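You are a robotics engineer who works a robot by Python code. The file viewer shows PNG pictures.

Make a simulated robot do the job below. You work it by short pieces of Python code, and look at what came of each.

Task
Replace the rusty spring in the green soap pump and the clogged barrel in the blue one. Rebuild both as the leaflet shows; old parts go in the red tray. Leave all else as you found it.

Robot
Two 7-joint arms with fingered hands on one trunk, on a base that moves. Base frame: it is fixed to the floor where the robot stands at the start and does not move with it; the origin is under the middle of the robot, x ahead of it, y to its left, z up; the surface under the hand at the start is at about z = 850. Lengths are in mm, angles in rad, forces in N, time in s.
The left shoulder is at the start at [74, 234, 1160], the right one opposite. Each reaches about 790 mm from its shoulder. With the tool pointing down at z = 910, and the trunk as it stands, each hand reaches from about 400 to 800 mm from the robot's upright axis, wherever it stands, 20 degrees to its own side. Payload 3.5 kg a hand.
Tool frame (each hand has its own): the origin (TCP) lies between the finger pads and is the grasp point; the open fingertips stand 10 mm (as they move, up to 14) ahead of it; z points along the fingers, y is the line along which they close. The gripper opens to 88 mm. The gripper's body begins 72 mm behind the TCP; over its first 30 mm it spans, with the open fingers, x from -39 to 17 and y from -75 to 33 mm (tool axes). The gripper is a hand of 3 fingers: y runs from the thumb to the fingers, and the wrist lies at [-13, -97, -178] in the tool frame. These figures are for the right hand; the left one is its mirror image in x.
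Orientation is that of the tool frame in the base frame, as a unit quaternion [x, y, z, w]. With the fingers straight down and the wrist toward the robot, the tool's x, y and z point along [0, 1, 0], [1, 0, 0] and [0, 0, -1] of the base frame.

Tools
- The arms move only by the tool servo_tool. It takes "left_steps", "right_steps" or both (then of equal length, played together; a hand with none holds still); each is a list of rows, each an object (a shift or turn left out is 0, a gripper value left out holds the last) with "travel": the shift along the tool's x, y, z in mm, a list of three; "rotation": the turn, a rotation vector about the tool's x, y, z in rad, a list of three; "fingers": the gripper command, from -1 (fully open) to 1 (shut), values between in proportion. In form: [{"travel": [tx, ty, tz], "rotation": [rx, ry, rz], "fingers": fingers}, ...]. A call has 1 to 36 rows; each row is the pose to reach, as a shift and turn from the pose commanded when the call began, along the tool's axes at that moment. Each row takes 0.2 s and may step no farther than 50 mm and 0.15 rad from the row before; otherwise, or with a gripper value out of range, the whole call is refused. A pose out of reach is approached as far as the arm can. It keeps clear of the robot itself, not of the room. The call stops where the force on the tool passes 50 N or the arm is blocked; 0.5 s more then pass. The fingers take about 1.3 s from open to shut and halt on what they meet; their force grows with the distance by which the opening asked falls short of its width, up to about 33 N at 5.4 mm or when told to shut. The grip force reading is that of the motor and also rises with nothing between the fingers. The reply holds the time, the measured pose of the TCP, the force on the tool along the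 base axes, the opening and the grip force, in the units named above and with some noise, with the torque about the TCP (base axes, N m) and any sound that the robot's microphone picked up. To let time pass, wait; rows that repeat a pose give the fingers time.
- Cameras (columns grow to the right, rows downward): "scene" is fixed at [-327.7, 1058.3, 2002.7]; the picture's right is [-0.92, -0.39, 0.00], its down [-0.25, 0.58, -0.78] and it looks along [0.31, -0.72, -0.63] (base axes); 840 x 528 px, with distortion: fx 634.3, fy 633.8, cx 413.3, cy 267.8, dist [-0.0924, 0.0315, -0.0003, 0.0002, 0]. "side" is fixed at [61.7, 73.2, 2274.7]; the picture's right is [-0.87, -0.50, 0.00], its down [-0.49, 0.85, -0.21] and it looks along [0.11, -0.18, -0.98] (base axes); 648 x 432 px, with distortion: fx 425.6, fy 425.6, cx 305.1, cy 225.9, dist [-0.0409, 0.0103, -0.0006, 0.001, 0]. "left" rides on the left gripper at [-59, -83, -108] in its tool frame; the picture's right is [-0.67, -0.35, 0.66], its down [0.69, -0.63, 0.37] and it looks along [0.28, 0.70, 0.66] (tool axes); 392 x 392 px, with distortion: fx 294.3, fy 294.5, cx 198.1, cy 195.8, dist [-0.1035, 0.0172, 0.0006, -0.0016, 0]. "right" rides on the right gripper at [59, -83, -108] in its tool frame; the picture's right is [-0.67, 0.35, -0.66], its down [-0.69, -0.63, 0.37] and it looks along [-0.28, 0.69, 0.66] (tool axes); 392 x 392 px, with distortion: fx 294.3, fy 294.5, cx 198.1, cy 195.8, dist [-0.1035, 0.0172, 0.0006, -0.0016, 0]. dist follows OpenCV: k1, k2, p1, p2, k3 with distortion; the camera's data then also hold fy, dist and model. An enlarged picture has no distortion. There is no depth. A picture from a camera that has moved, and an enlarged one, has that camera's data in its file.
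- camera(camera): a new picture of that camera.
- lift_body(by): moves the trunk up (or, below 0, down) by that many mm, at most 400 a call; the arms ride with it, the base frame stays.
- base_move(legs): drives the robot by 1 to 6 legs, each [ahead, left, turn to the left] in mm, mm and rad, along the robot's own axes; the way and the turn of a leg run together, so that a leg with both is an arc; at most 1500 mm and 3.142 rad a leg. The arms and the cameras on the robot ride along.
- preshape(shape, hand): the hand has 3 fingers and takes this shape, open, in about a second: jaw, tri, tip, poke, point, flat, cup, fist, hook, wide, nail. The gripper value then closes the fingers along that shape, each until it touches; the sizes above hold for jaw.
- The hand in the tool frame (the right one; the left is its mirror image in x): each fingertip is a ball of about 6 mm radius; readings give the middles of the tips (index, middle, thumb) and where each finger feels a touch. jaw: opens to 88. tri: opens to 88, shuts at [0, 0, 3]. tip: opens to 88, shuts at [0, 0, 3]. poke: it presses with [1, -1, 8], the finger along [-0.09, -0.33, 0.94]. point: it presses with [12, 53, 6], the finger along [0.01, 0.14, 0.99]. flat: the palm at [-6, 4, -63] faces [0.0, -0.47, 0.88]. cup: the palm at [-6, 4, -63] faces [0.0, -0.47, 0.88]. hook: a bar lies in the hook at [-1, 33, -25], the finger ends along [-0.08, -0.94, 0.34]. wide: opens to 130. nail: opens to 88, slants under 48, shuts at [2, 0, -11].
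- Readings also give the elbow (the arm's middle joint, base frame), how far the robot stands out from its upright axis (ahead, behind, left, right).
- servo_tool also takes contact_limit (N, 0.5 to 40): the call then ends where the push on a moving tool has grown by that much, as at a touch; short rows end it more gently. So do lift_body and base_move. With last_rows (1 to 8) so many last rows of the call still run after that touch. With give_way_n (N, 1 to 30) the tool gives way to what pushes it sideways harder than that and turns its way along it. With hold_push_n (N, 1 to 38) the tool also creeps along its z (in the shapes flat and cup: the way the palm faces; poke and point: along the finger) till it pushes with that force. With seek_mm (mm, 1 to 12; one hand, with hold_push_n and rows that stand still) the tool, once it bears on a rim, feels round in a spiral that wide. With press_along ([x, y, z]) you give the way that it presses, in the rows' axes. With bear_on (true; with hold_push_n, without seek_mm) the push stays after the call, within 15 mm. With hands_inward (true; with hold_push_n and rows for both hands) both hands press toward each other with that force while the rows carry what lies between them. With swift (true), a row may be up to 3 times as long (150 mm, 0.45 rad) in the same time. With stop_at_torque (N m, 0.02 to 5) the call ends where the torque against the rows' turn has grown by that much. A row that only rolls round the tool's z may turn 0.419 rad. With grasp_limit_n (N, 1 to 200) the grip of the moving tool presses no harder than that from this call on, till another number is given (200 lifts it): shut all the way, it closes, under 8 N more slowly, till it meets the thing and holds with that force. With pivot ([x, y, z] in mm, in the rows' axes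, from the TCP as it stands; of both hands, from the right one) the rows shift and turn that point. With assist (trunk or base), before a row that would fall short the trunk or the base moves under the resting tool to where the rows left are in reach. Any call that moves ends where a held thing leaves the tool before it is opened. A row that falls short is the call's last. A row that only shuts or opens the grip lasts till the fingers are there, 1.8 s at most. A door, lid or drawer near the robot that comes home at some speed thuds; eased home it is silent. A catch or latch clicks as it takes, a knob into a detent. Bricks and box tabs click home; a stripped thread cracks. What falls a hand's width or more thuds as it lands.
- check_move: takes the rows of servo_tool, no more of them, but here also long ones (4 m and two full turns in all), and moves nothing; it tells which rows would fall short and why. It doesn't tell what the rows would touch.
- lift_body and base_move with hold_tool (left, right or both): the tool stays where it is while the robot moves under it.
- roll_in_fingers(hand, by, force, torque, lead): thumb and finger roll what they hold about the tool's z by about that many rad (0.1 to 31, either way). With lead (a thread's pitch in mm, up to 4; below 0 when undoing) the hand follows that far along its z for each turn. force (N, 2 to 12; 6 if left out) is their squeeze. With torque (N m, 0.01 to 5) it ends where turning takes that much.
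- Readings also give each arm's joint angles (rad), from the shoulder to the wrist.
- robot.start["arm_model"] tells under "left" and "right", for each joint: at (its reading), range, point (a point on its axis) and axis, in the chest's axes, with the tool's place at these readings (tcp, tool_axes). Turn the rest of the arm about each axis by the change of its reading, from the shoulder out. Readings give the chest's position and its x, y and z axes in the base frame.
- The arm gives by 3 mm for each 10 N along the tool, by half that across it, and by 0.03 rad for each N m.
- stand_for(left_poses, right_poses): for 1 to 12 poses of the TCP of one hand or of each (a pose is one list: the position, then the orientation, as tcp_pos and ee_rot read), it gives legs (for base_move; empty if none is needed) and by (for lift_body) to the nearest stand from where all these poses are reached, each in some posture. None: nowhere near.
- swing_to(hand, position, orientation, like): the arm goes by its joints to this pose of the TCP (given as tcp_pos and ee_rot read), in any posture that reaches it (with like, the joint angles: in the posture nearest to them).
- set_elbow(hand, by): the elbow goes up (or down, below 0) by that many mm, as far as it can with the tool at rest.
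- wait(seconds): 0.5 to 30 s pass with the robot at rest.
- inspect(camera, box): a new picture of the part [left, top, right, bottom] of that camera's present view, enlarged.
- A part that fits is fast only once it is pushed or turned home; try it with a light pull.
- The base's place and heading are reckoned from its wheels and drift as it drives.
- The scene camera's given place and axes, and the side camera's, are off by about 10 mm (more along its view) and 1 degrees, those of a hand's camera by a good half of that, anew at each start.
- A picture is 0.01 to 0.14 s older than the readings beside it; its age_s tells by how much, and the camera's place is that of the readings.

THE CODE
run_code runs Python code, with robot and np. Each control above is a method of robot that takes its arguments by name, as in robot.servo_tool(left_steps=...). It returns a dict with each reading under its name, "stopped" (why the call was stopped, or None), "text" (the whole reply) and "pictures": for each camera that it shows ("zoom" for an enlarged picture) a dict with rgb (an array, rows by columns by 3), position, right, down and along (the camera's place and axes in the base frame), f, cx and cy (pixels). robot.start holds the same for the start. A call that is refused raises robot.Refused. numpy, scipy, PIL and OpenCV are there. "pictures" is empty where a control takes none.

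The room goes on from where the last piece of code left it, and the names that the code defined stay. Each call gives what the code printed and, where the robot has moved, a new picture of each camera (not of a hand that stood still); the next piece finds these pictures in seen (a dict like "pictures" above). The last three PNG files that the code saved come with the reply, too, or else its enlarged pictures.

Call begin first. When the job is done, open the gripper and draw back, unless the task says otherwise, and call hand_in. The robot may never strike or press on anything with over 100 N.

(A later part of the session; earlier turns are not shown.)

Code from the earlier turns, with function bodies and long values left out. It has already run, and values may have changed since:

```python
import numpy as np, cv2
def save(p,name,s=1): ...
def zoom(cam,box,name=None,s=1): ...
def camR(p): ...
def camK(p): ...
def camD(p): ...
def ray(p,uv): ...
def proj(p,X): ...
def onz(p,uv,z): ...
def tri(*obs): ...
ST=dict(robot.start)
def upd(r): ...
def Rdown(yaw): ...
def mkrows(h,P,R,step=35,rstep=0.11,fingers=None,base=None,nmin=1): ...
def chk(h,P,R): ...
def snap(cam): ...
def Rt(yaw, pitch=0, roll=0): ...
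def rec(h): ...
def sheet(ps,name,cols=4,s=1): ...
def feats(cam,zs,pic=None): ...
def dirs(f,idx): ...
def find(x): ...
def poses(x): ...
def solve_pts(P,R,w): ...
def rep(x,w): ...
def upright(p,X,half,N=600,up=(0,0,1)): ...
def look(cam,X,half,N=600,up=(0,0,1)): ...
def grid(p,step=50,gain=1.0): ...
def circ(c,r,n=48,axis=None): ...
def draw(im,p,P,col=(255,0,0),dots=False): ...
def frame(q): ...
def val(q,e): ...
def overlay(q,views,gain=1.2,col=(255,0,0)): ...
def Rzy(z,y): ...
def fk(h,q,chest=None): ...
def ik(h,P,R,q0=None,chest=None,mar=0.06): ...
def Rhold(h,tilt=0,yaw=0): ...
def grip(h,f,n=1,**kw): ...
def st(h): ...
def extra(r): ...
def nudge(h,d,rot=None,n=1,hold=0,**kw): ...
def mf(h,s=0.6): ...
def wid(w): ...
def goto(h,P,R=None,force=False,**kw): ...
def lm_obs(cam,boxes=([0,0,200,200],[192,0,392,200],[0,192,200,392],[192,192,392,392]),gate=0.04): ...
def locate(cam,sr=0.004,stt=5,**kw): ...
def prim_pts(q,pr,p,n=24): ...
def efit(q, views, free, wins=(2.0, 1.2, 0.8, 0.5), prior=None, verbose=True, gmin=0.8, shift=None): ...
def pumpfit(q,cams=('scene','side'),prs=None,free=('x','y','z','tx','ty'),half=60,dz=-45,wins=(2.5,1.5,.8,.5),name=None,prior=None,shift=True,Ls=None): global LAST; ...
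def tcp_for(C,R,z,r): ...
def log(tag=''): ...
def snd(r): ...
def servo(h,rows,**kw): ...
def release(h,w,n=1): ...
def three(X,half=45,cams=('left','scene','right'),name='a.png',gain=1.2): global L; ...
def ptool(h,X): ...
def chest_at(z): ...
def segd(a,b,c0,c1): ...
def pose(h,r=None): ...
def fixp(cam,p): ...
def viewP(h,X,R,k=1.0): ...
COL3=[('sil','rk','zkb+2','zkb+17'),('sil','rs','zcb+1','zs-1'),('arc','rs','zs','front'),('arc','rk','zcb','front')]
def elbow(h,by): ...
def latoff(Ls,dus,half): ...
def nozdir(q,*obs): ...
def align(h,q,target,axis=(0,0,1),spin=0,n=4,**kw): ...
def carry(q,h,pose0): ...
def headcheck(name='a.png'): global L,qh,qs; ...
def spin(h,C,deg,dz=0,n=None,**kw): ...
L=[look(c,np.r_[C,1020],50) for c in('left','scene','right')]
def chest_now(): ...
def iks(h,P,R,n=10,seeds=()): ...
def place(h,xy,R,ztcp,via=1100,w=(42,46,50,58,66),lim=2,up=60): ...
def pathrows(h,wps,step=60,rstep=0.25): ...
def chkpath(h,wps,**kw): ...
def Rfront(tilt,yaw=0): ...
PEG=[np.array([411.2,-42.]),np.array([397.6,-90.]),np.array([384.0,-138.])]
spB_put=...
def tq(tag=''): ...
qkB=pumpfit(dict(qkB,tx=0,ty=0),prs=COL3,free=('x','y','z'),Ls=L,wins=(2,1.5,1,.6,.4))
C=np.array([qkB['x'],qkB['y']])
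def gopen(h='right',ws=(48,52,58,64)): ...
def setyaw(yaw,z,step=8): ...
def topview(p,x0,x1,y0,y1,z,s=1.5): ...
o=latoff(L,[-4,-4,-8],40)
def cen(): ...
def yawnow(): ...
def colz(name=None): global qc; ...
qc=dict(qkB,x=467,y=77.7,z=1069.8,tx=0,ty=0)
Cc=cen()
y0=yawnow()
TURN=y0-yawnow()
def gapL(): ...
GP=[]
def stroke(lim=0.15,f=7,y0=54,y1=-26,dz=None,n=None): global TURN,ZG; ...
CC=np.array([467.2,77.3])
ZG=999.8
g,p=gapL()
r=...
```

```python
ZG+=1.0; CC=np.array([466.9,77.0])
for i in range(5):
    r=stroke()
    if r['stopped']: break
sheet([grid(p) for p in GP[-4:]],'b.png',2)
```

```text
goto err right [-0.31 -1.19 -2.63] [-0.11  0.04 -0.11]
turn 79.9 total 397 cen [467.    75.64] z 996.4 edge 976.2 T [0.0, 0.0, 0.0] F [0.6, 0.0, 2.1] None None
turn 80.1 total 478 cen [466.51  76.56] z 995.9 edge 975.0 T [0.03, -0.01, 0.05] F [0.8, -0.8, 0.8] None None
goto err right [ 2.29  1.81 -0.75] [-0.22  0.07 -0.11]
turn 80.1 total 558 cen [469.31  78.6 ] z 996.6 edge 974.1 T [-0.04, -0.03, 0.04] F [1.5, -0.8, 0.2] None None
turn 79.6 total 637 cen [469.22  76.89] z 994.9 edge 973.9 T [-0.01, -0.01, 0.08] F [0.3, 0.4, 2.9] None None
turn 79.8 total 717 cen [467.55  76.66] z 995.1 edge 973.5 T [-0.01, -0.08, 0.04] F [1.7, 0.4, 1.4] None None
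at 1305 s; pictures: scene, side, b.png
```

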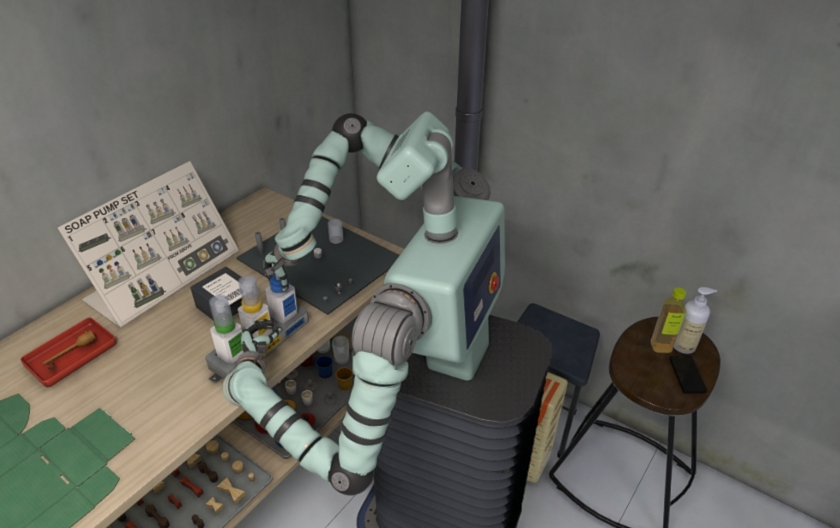

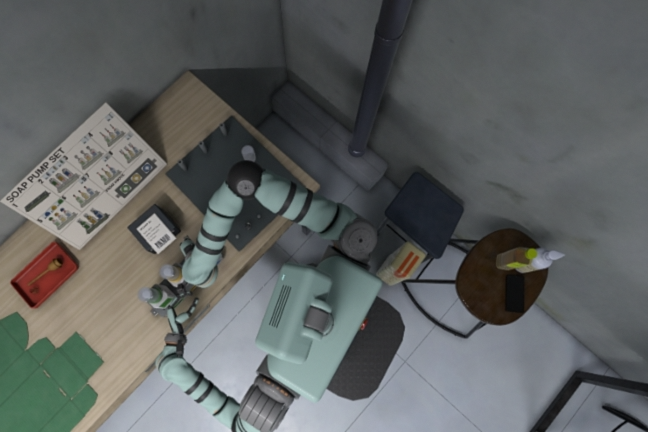

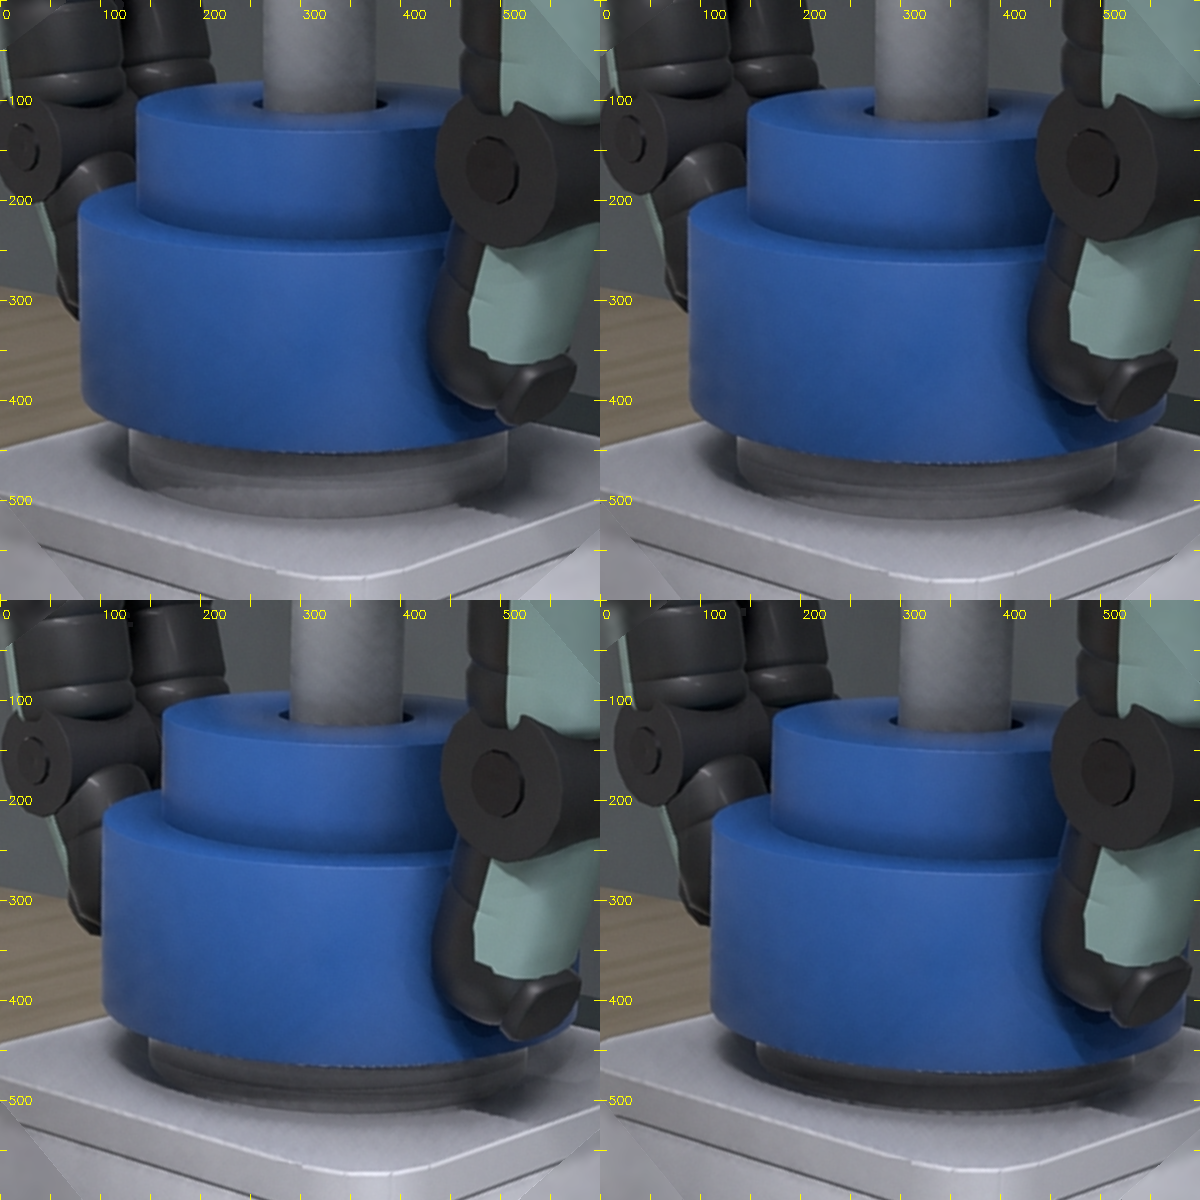

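```python
CC=np.array([466.6,77.2])
for i in range(4):
    r=stroke(lim=0.16,f=9,n=24)
    if r['stopped']: break
tq()
three(np.r_[C,995],45,name='b.png')
```

```text
turn 79.9 total 797 cen [466.84  76.41] z 993.9 edge 972.6 T [-0.01, -0.02, 0.05] F [2.1, 0.3, 1.8] None None
turn 79.3 total 876 cen [467.14  76.5 ] z 990.3 edge 971.0 T [0.01, -0.02, 0.03] F [1.5, 0.3, 2.0] None None
goto err right [1.49 1.21 0.78] [ 0.11 -0.04 -0.11]
   > stopped in row 15 (right hand): the torque grew by the amount asked; the commanded pose is now the measured one
turn 42.3 total 919 cen [468.42  77.93] z 991.9 edge 970.8 T [0.04, -0.05, 0.17] F [1.2, 0.8, 2.0] stopped in row 15 (right hand): the torque grew by the amount asked; the commanded pose is now the measured one None
 yaw 11.6 T [-0.01 -0.04  0.15] TL [-0.01 -0.01 -0.01] F [ 1.05 -0.21 -0.25] p [465.7  77.1 992.2] [[6.8, 26.8, 3.6], [-6.9, 27.9, 3.1], [-0.2, -26.2, 2.4]]
at 1342 s; pictures: scene, right, side, b.png
```

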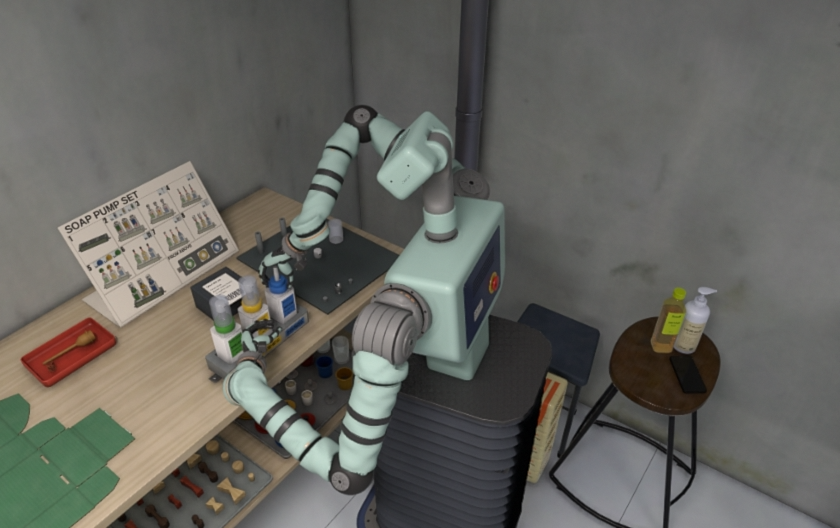

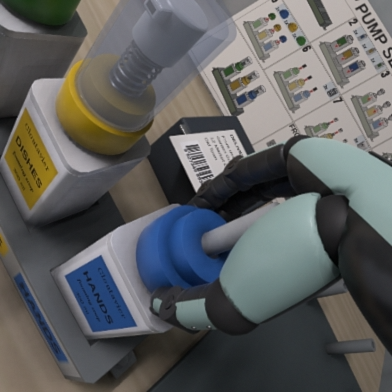

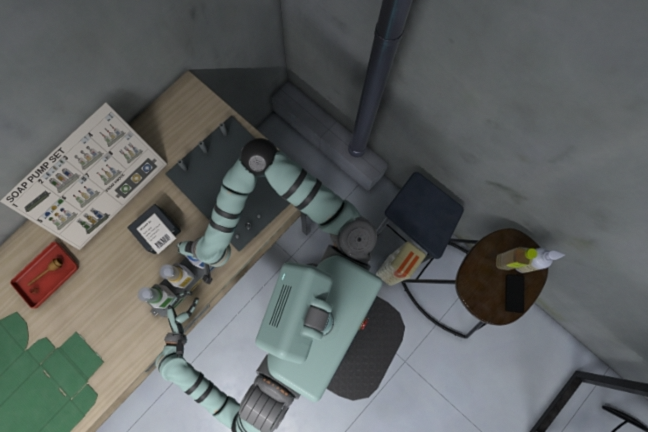

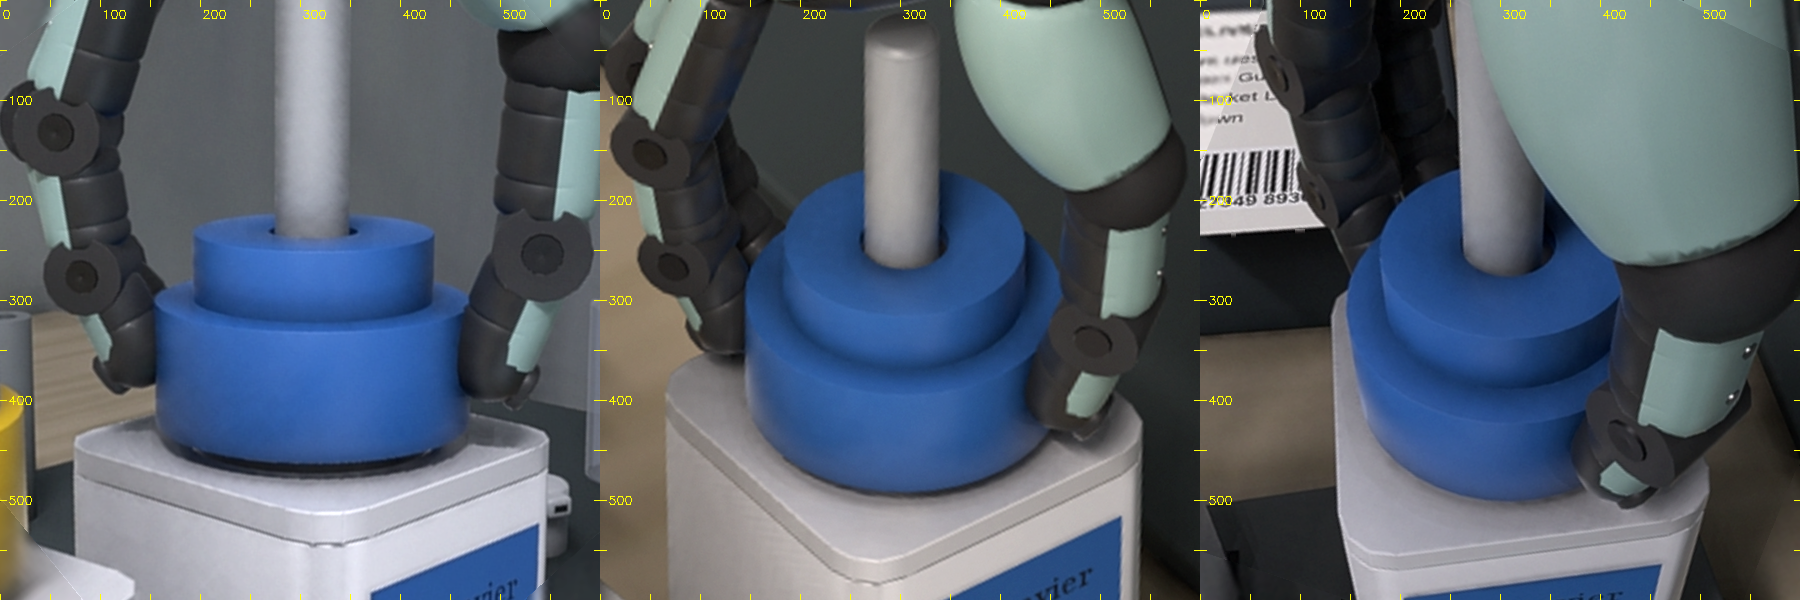

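```python
grip('right',1.0,n=2,grasp_limit_n=13); tq('grip')
Cc=cen()
for i in range(8):
    ya=yawnow()
    r=spin('right',Cc,-3.5,n=3,stop_at_torque=0.12); TURN+=ya-yawnow()
    T=np.mean([upd(robot.wait(seconds=0.5))['right_ft_torque'][2] for k in range(2)])
    print(round(TURN,1),'T',T,r['right_ft_torque'],ST['right_mean force'],r['stopped'],r.get('heard'),ST['right_fingertips'])
    if T>0.29 or r.get('heard'): break
three(np.r_[C,995],45,name='b.png')
```

```text
grip yaw 11.6 T [ 0.03 -0.01  0.19] TL [ 0.01 -0.01  0.01] F [ 1.53 -0.48  0.03] p [465.7  77.1 992.2] [[6.8, 26.8, 3.6], [-8.0, 27.0, 2.8], [-0.2, -26.2, 2.4]]
921.7 T 0.305 [0.01, 0.01, 0.31] [1.12, -1.45, 0.93] None None [[7.3, 26.7, 2.6], [-8.0, 27.0, 2.8], [-1.0, -25.0, 2.0]]
at 1346 s; pictures: scene, right, side, b.png
```

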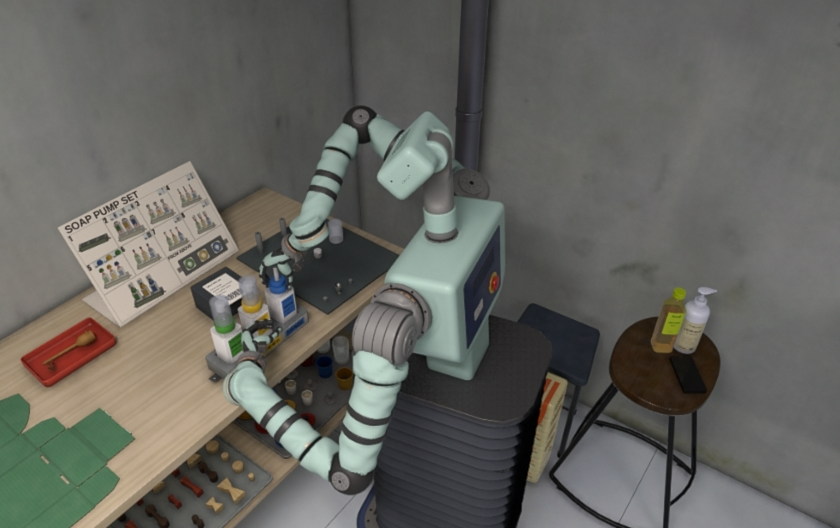

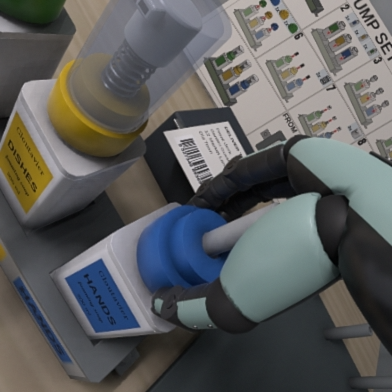

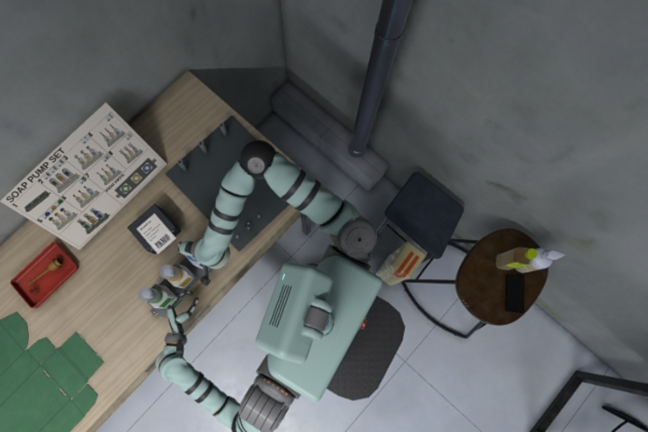

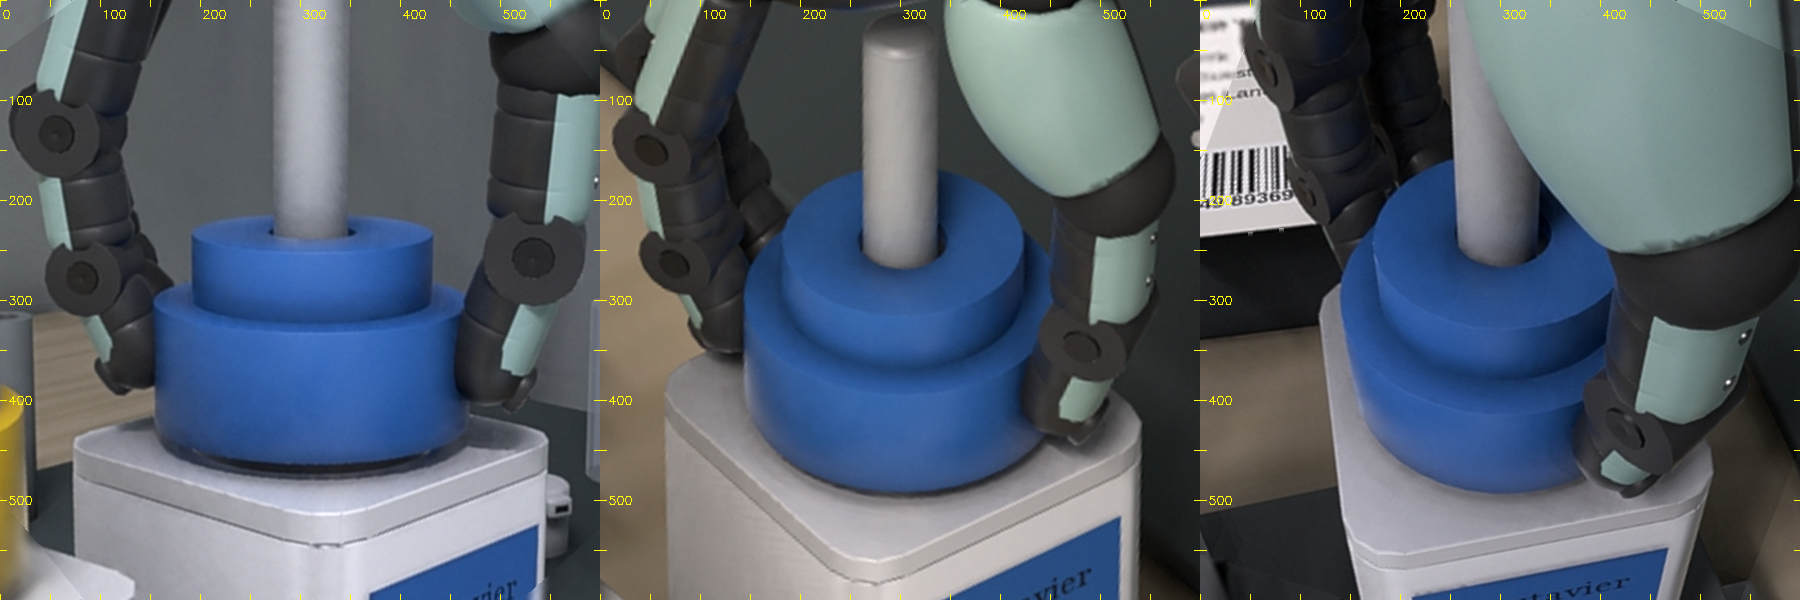

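```python
for i in range(3):
    ya=yawnow()
    r=spin('right',Cc,-2,n=2,stop_at_torque=0.1); TURN+=ya-yawnow()
    T=np.mean([upd(robot.wait(seconds=0.5))['right_ft_torque'][2] for k in range(3)])
    print(round(TURN,1),'T',T,r['right_ft_torque'],ST['right_mean force'],r['stopped'],r.get('heard'),ST['right_fingertips'])
    if T>0.36 or r.get('heard'): break
three(np.r_[C,995],45,name='b.png')
```

```text
923.6 T 0.45999999999999996 [0.02, 0.0, 0.47] [1.18, -1.16, 1.08] None None [[6.8, 26.9, 3.8], [-7.4, 28.9, 2.9], [-0.5, -25.9, 1.9]]
at 1348 s; pictures: scene, side, b.png
```

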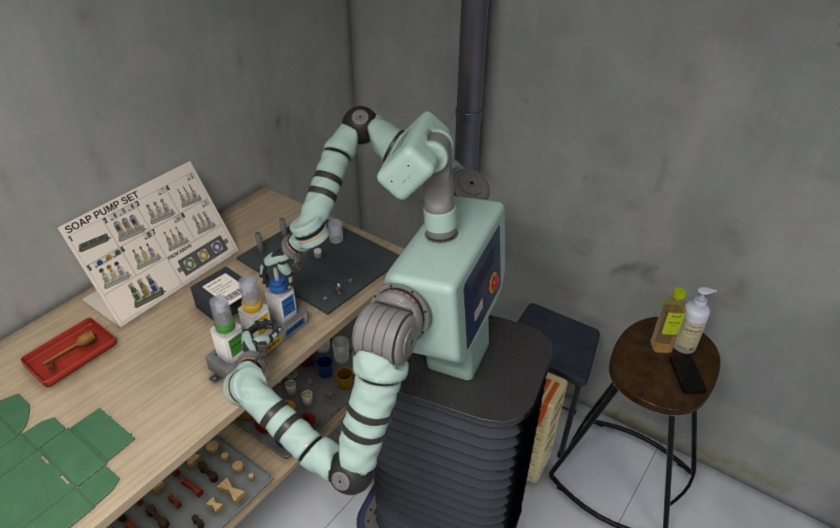

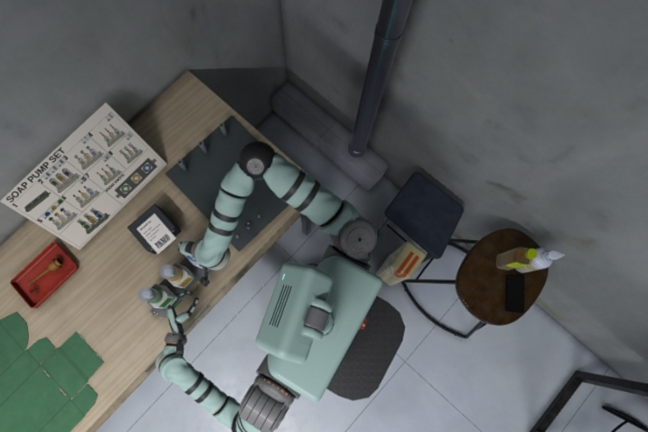

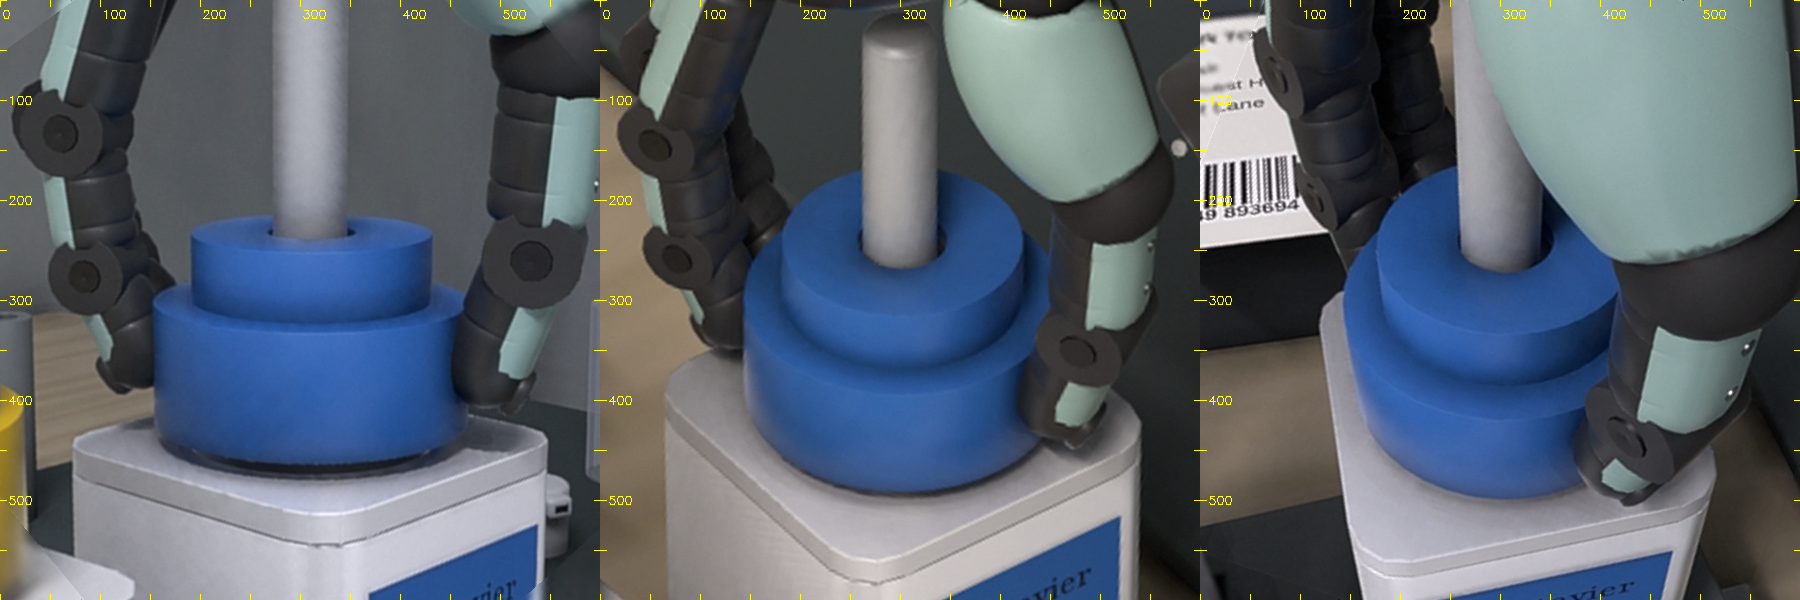

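```python
spin('right',Cc,4,n=2); tq('eased')
gopen('right',(44,48,54,60))
nudge('right',[0,0,75],n=8,contact_limit=2)
qc=dict(qkB)
qc=pumpfit(qc,cams=('left','scene','right'),prs=COL3,free=('x','y','z'),half=45,dz=-65,wins=(2,1.2,.7),name='a.png',shift=False)
print(qkB['z'])
three(np.r_[C,1000],55,name='b.png')
Y=np.array([487.5,163.5])
sheet([grid(look('left',np.r_[C,980],32)),grid(look('left',np.r_[Y,980],32)),grid(look('scene',np.r_[C,980],32)),grid(look('scene',np.r_[Y,980],32))],'c.png',2)
```

```text
eased yaw 10.1 T [ 0.   -0.01  0.32] TL [ 0.    0.02 -0.01] F [ 1.22 -1.28  1.03] p [464.8  77.5 992.1] [[6.9, 26.4, 3.6], [-7.9, 27.3, 3.1], [-0.4, -25.4, 2.5]]
{'x': 466.46, 'y': 77.32, 'z': 1060.21} med 0.126 inl 0.44 shifts 
1060.0857419531492
at 1355 s; pictures: scene, right, side, a.png, b.png, c.png
```

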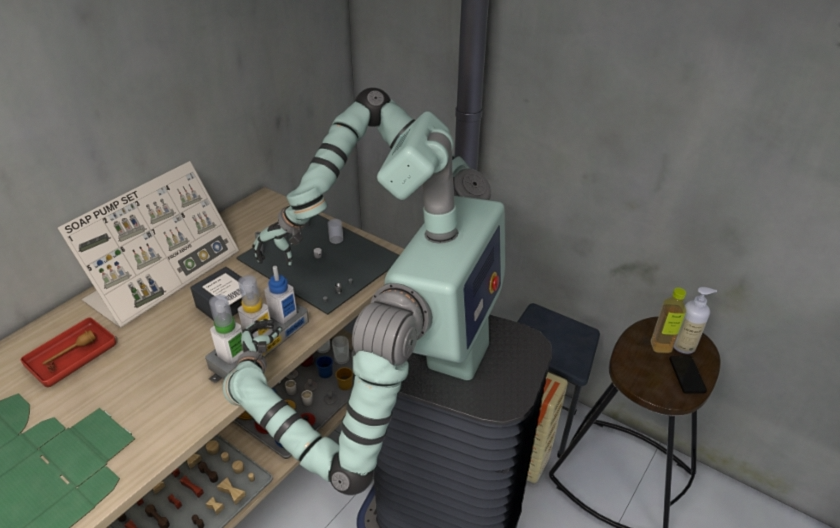

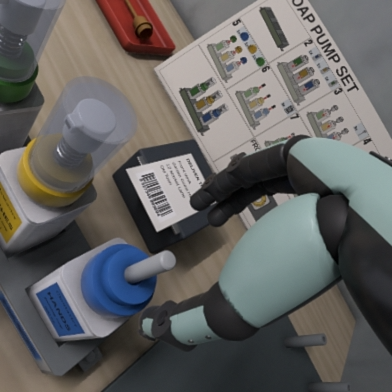

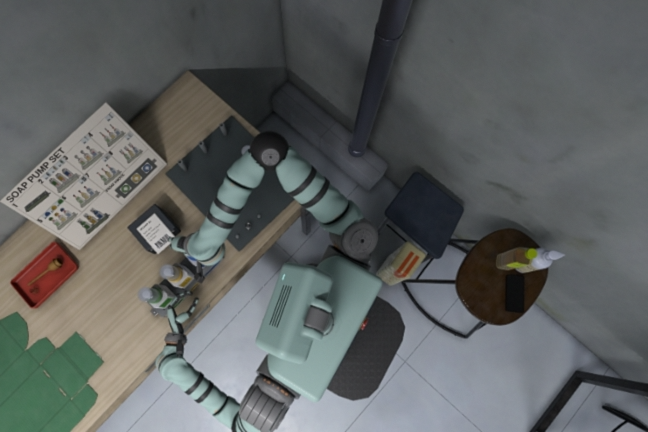

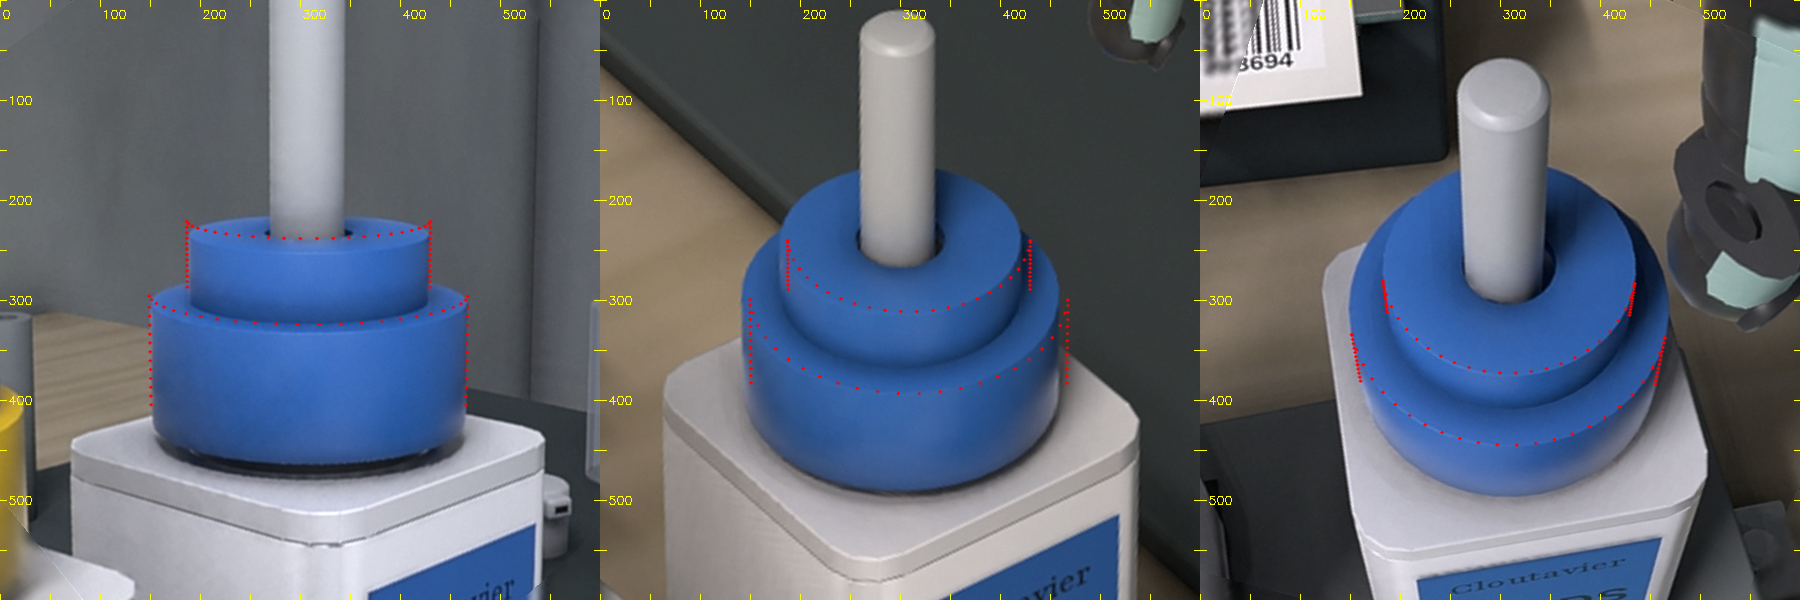

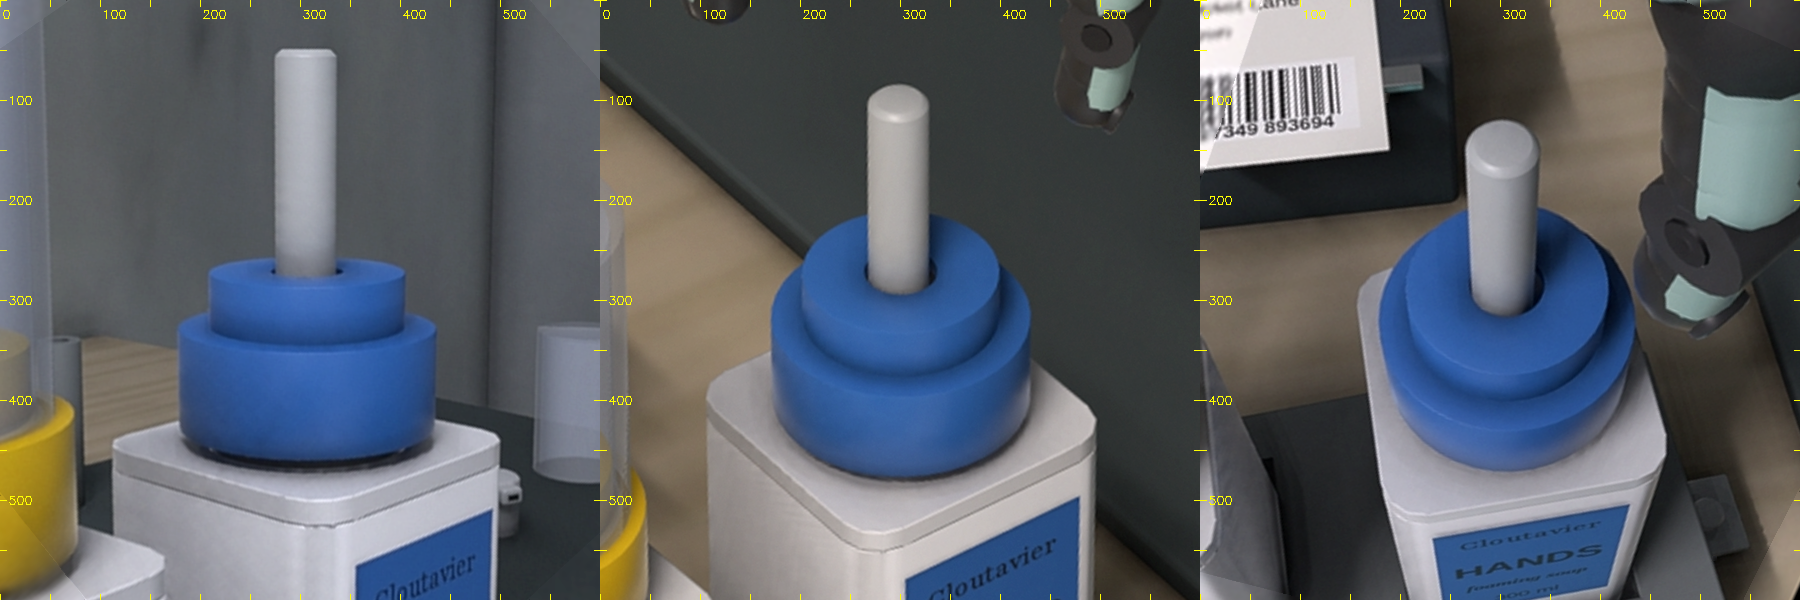

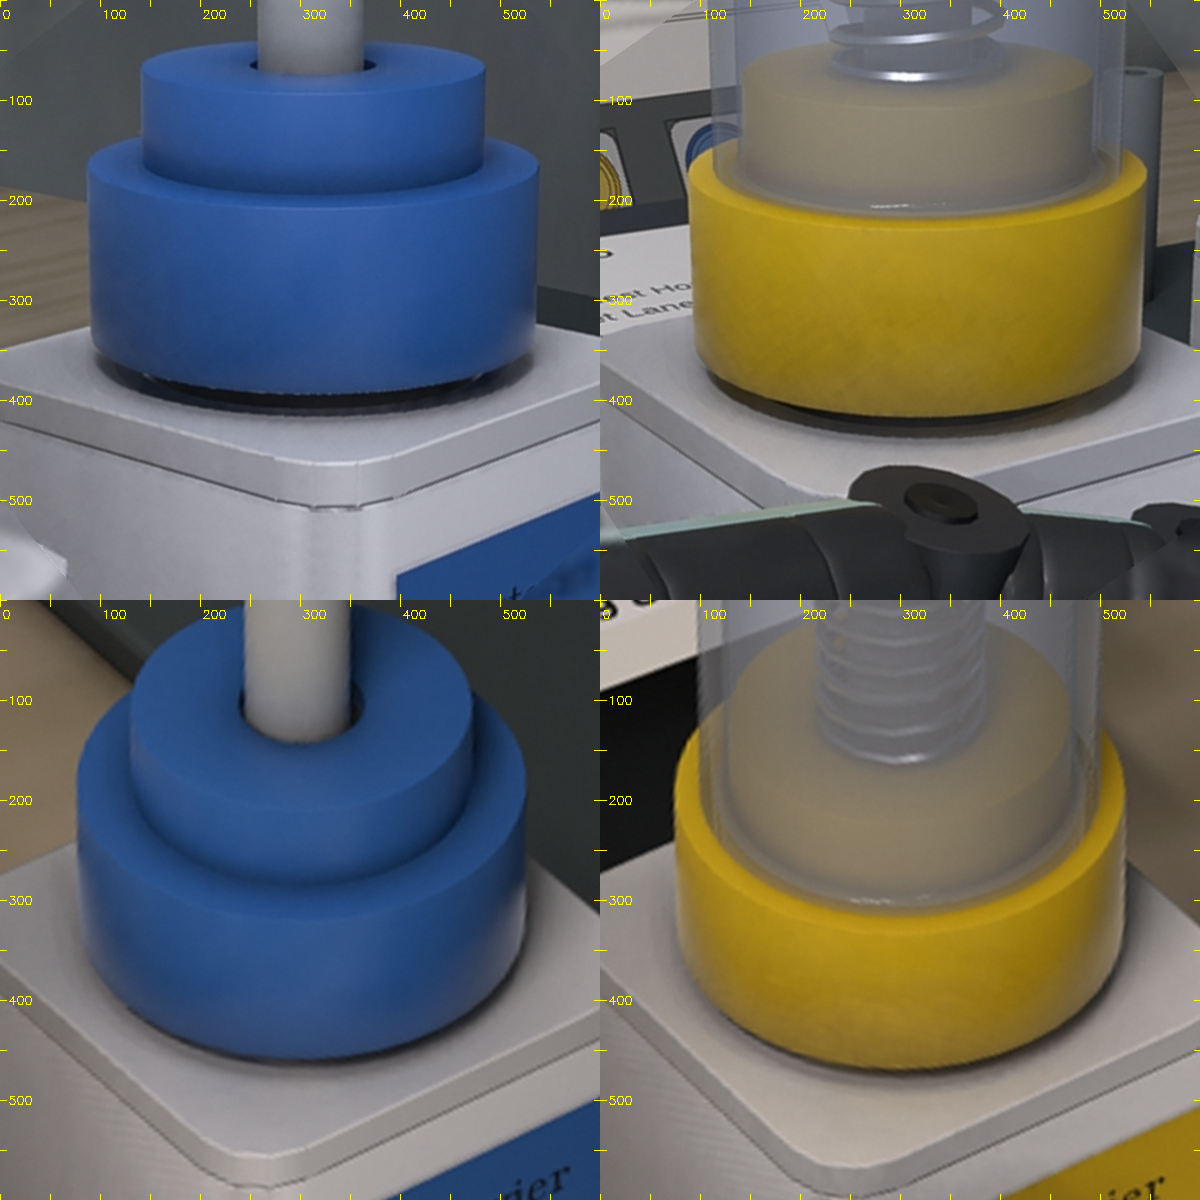

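```python
print(spB_put[0],PEG)
goto('right',np.r_[C,1090],Rt(10))
goto('right',[430,-70,1070],Rt(-10))
grip('right',wid(34),grasp_limit_n=3)
print(chk('right',[399,-88,879],Rt(-15)).split('\n')[0])
goto('right',[399,-88,960],Rt(-15))
goto('right',[399,-88,905],Rt(-15),fix=1,contact_limit=3); st('right'); print(ST['right_joint angles'])
three([398,-89,875],35,cams=('left','scene','right'),name='b.png')
```

```text
[401.4 -86.6 879.3] [array([411.2, -42. ]), array([397.6, -90. ]), array([ 384., -138.])]
goto err right [ 2.49 -1.29 -0.2 ] [ 0.18 -0.15  0.14]
goto err right [-3.5 -1.5 -0.2] [ 0.16 -0.01  0.02]
every row is in reach
goto err right [ 2.7 -0.2 -2.5] [ 0.3  -0.2  -0.11]
right p [396.9 -87.1 906. ] F [0.1, 0.5, 0.3] T [-0.01, 0.01, 0.0] w 33.6 gf 0.0 tips [[7.3, 23.2, 3.7], [-7.9, 22.8, 3.7], [0.4, -23.5, 2.5]]
[1.953, 0.806, -2.227, 2.384, -2.869, 1.464, -1.037]
at 1363 s; pictures: scene, right, side, b.png
```

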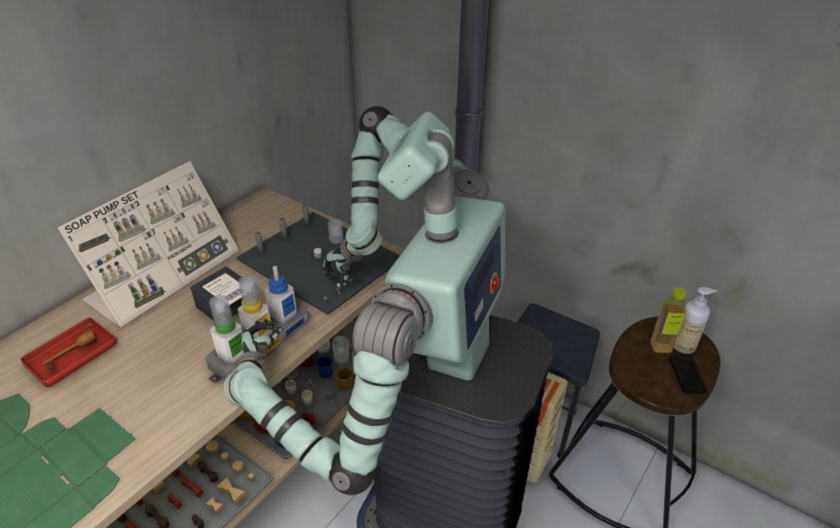

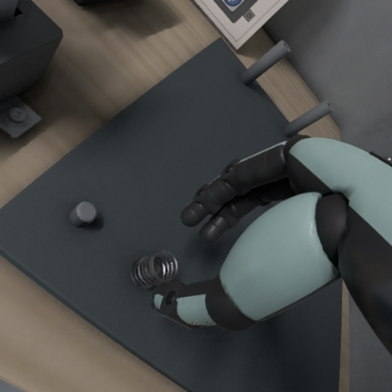

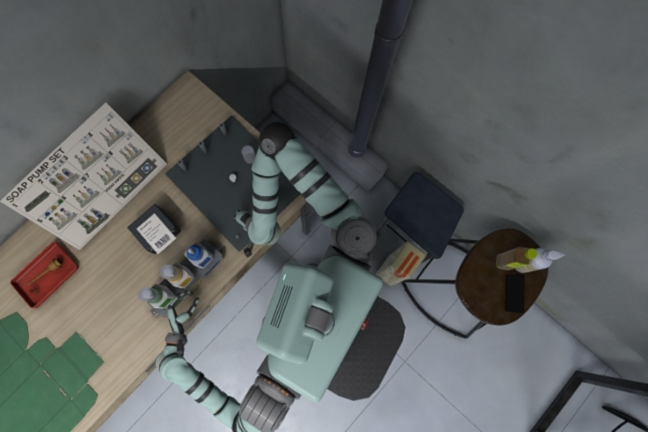

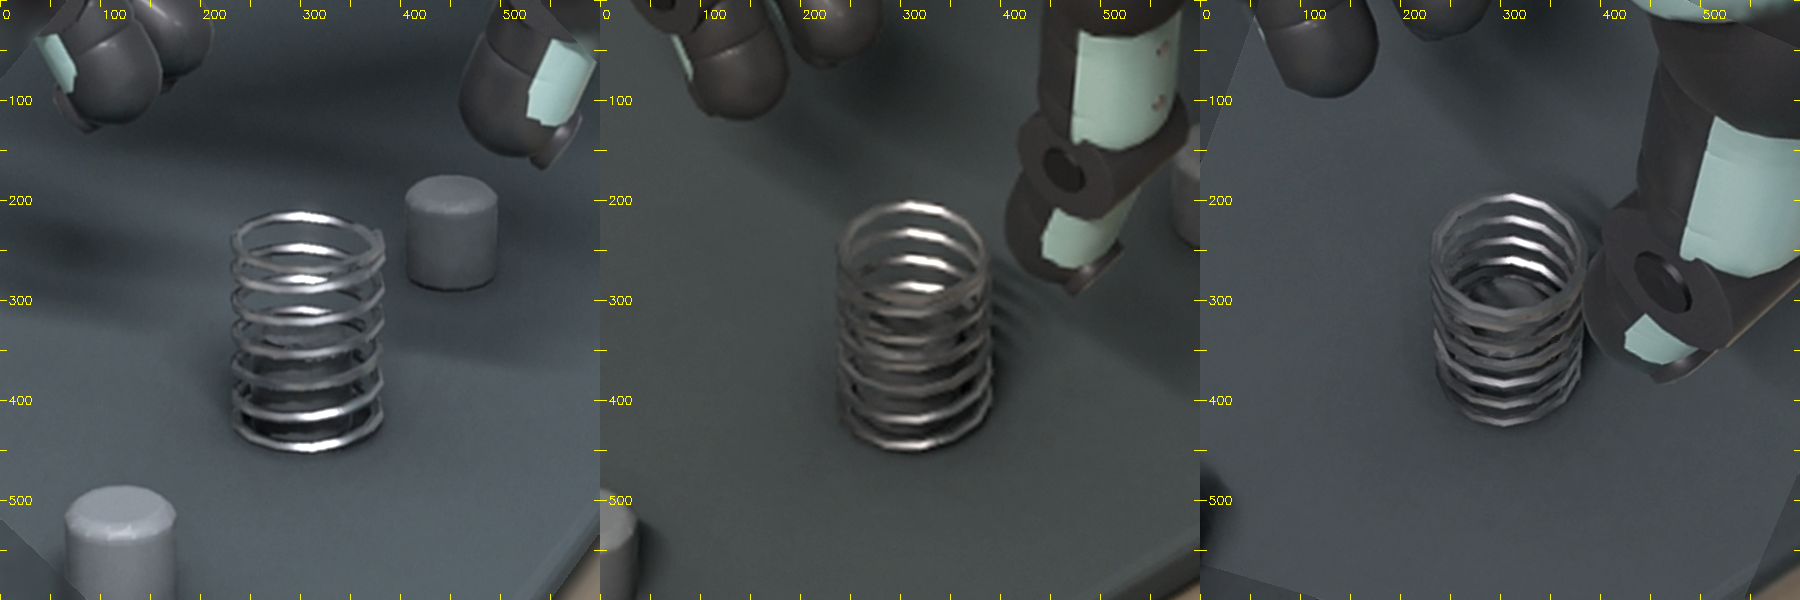

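```python
o=latoff(L,[7,13,8],35); SP=np.array([398,-89.])+o[:2]
goto('right',np.r_[SP,888],Rt(-15),fix=1,contact_limit=2,step=8)
goto('right',np.r_[SP,879],Rt(-15),fix=1,contact_limit=2,step=4)
servo('right',[{'fingers':wid(x)} for x in (29,26)]); st('right')
three([398,-89,875],35,cams=('left','scene','right'),name='b.png')
```

```text
offset [-0.79 -0.93] res [ 0.09 -0.35  0.27]
right p [396.5 -90.6 879. ] F [-0.1, -0.2, 0.6] T [-0.02, -0.01, 0.02] w 27.0 gf 0.1 tips [[6.5, 18.7, 3.6], [-8.9, 19.7, 3.2], [0.1, -19.2, 2.2]]
at 1368 s; pictures: scene, right, side, b.png
```

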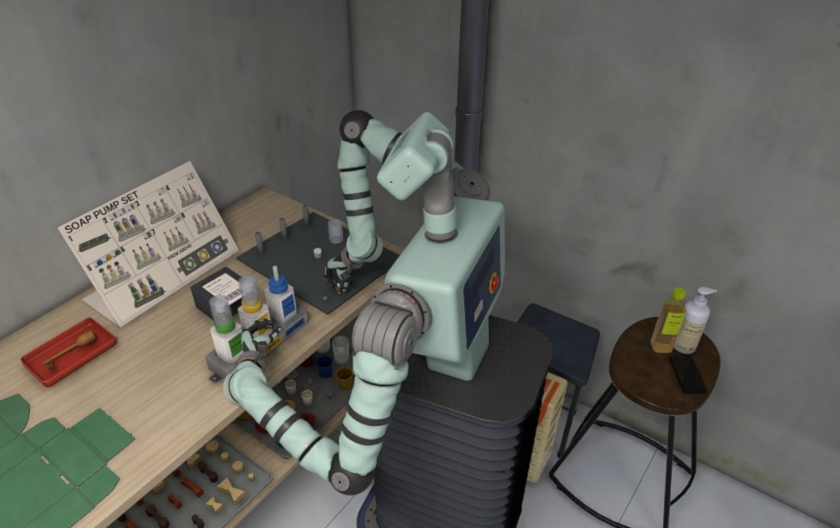

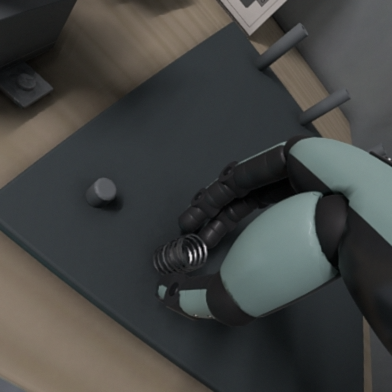

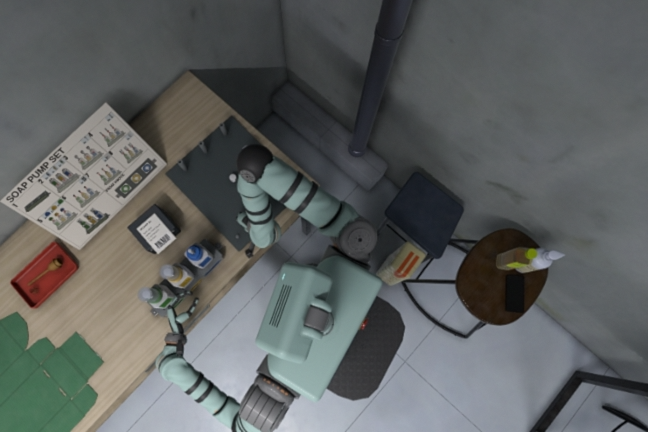

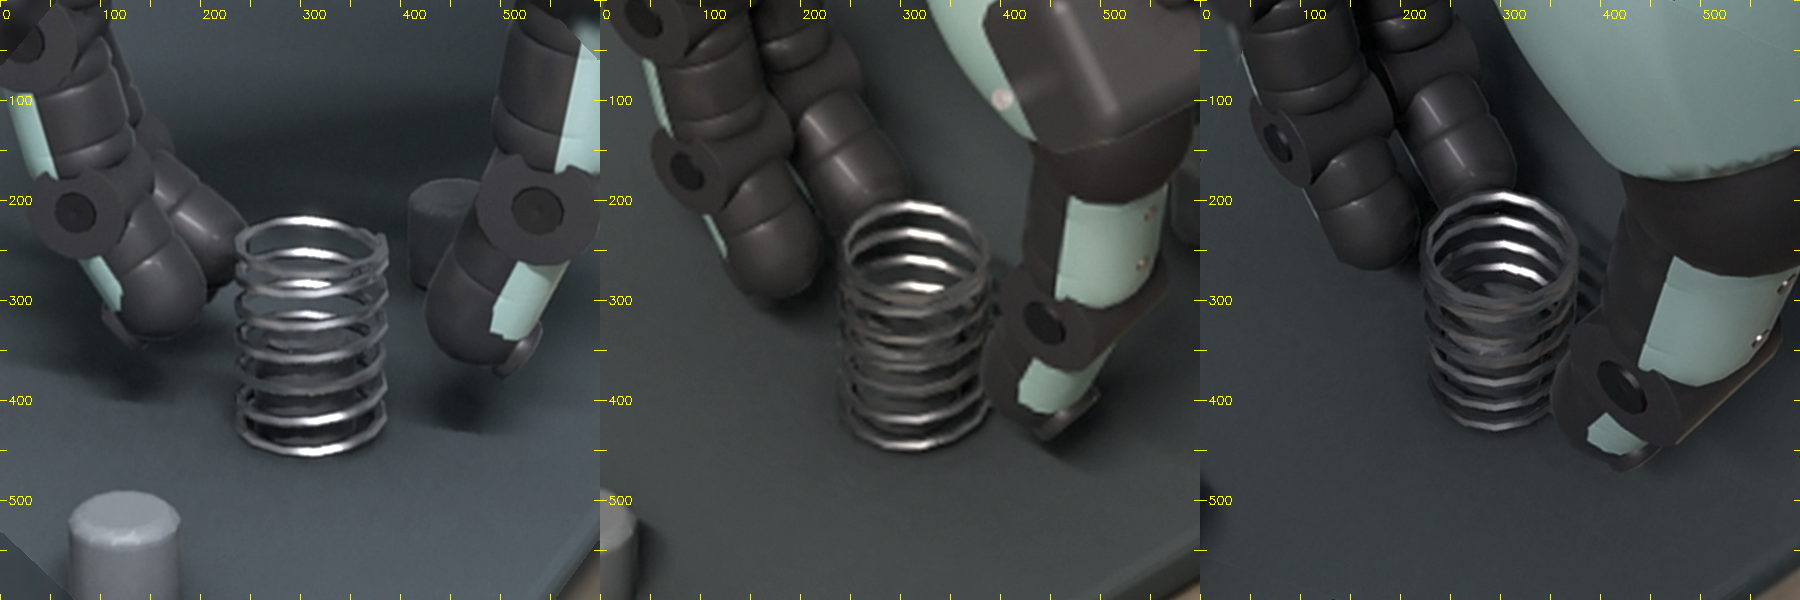

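```python
o=latoff(L,[-13,-8,-8],35)
nudge('right',o+[0,0,-0.5],n=1); st('right')
servo('right',[{'fingers':wid(x)} for x in (22,19,16,13)]+[{'fingers':1.0}],grasp_limit_n=3); st('right'); print(ST['right_touch'])
r=nudge('right',[0,0,30],n=10,contact_limit=2); st('right'); print(ST['right_touch'])
three([398,-89,895],35,cams=('left','scene','right'),name='b.png')
```

```text
offset [ 1.57 -0.54] res [ 0.03 -0.1   0.08]
right p [397.4 -89.4 878.3] F [0.9, -0.8, -0.3] T [-0.01, 0.04, -0.03] w 27.5 gf 0.1 tips [[6.5, 18.7, 3.6], [-8.9, 19.7, 3.2], [0.1, -19.2, 2.2]]
right p [397.4 -89.3 878.3] F [-0.2, 0.1, 0.0] T [0.02, -0.03, 0.03] w 16.9 gf 3.3 tips [[7.2, 13.2, 2.8], [-8.7, 13.4, 3.4], [0.7, -13.4, 2.1]]
[[4.7, 8.2, 3.2], [-5.4, 10.3, 3.2], [-1.0, -8.2, 2.2]]
right p [396.8 -92.2 908.5] F [0.3, 0.1, 0.1] T [0.02, 0.02, 0.0] w 16.1 gf 3.3 tips [[7.2, 13.2, 2.8], [-8.7, 13.4, 3.4], [0.7, -13.4, 2.1]]
[[5.0, 8.6, 3.1], [-6.3, 10.4, 3.5], [-0.6, -8.0, 1.8]]
at 1374 s; pictures: scene, right, side, b.png
```

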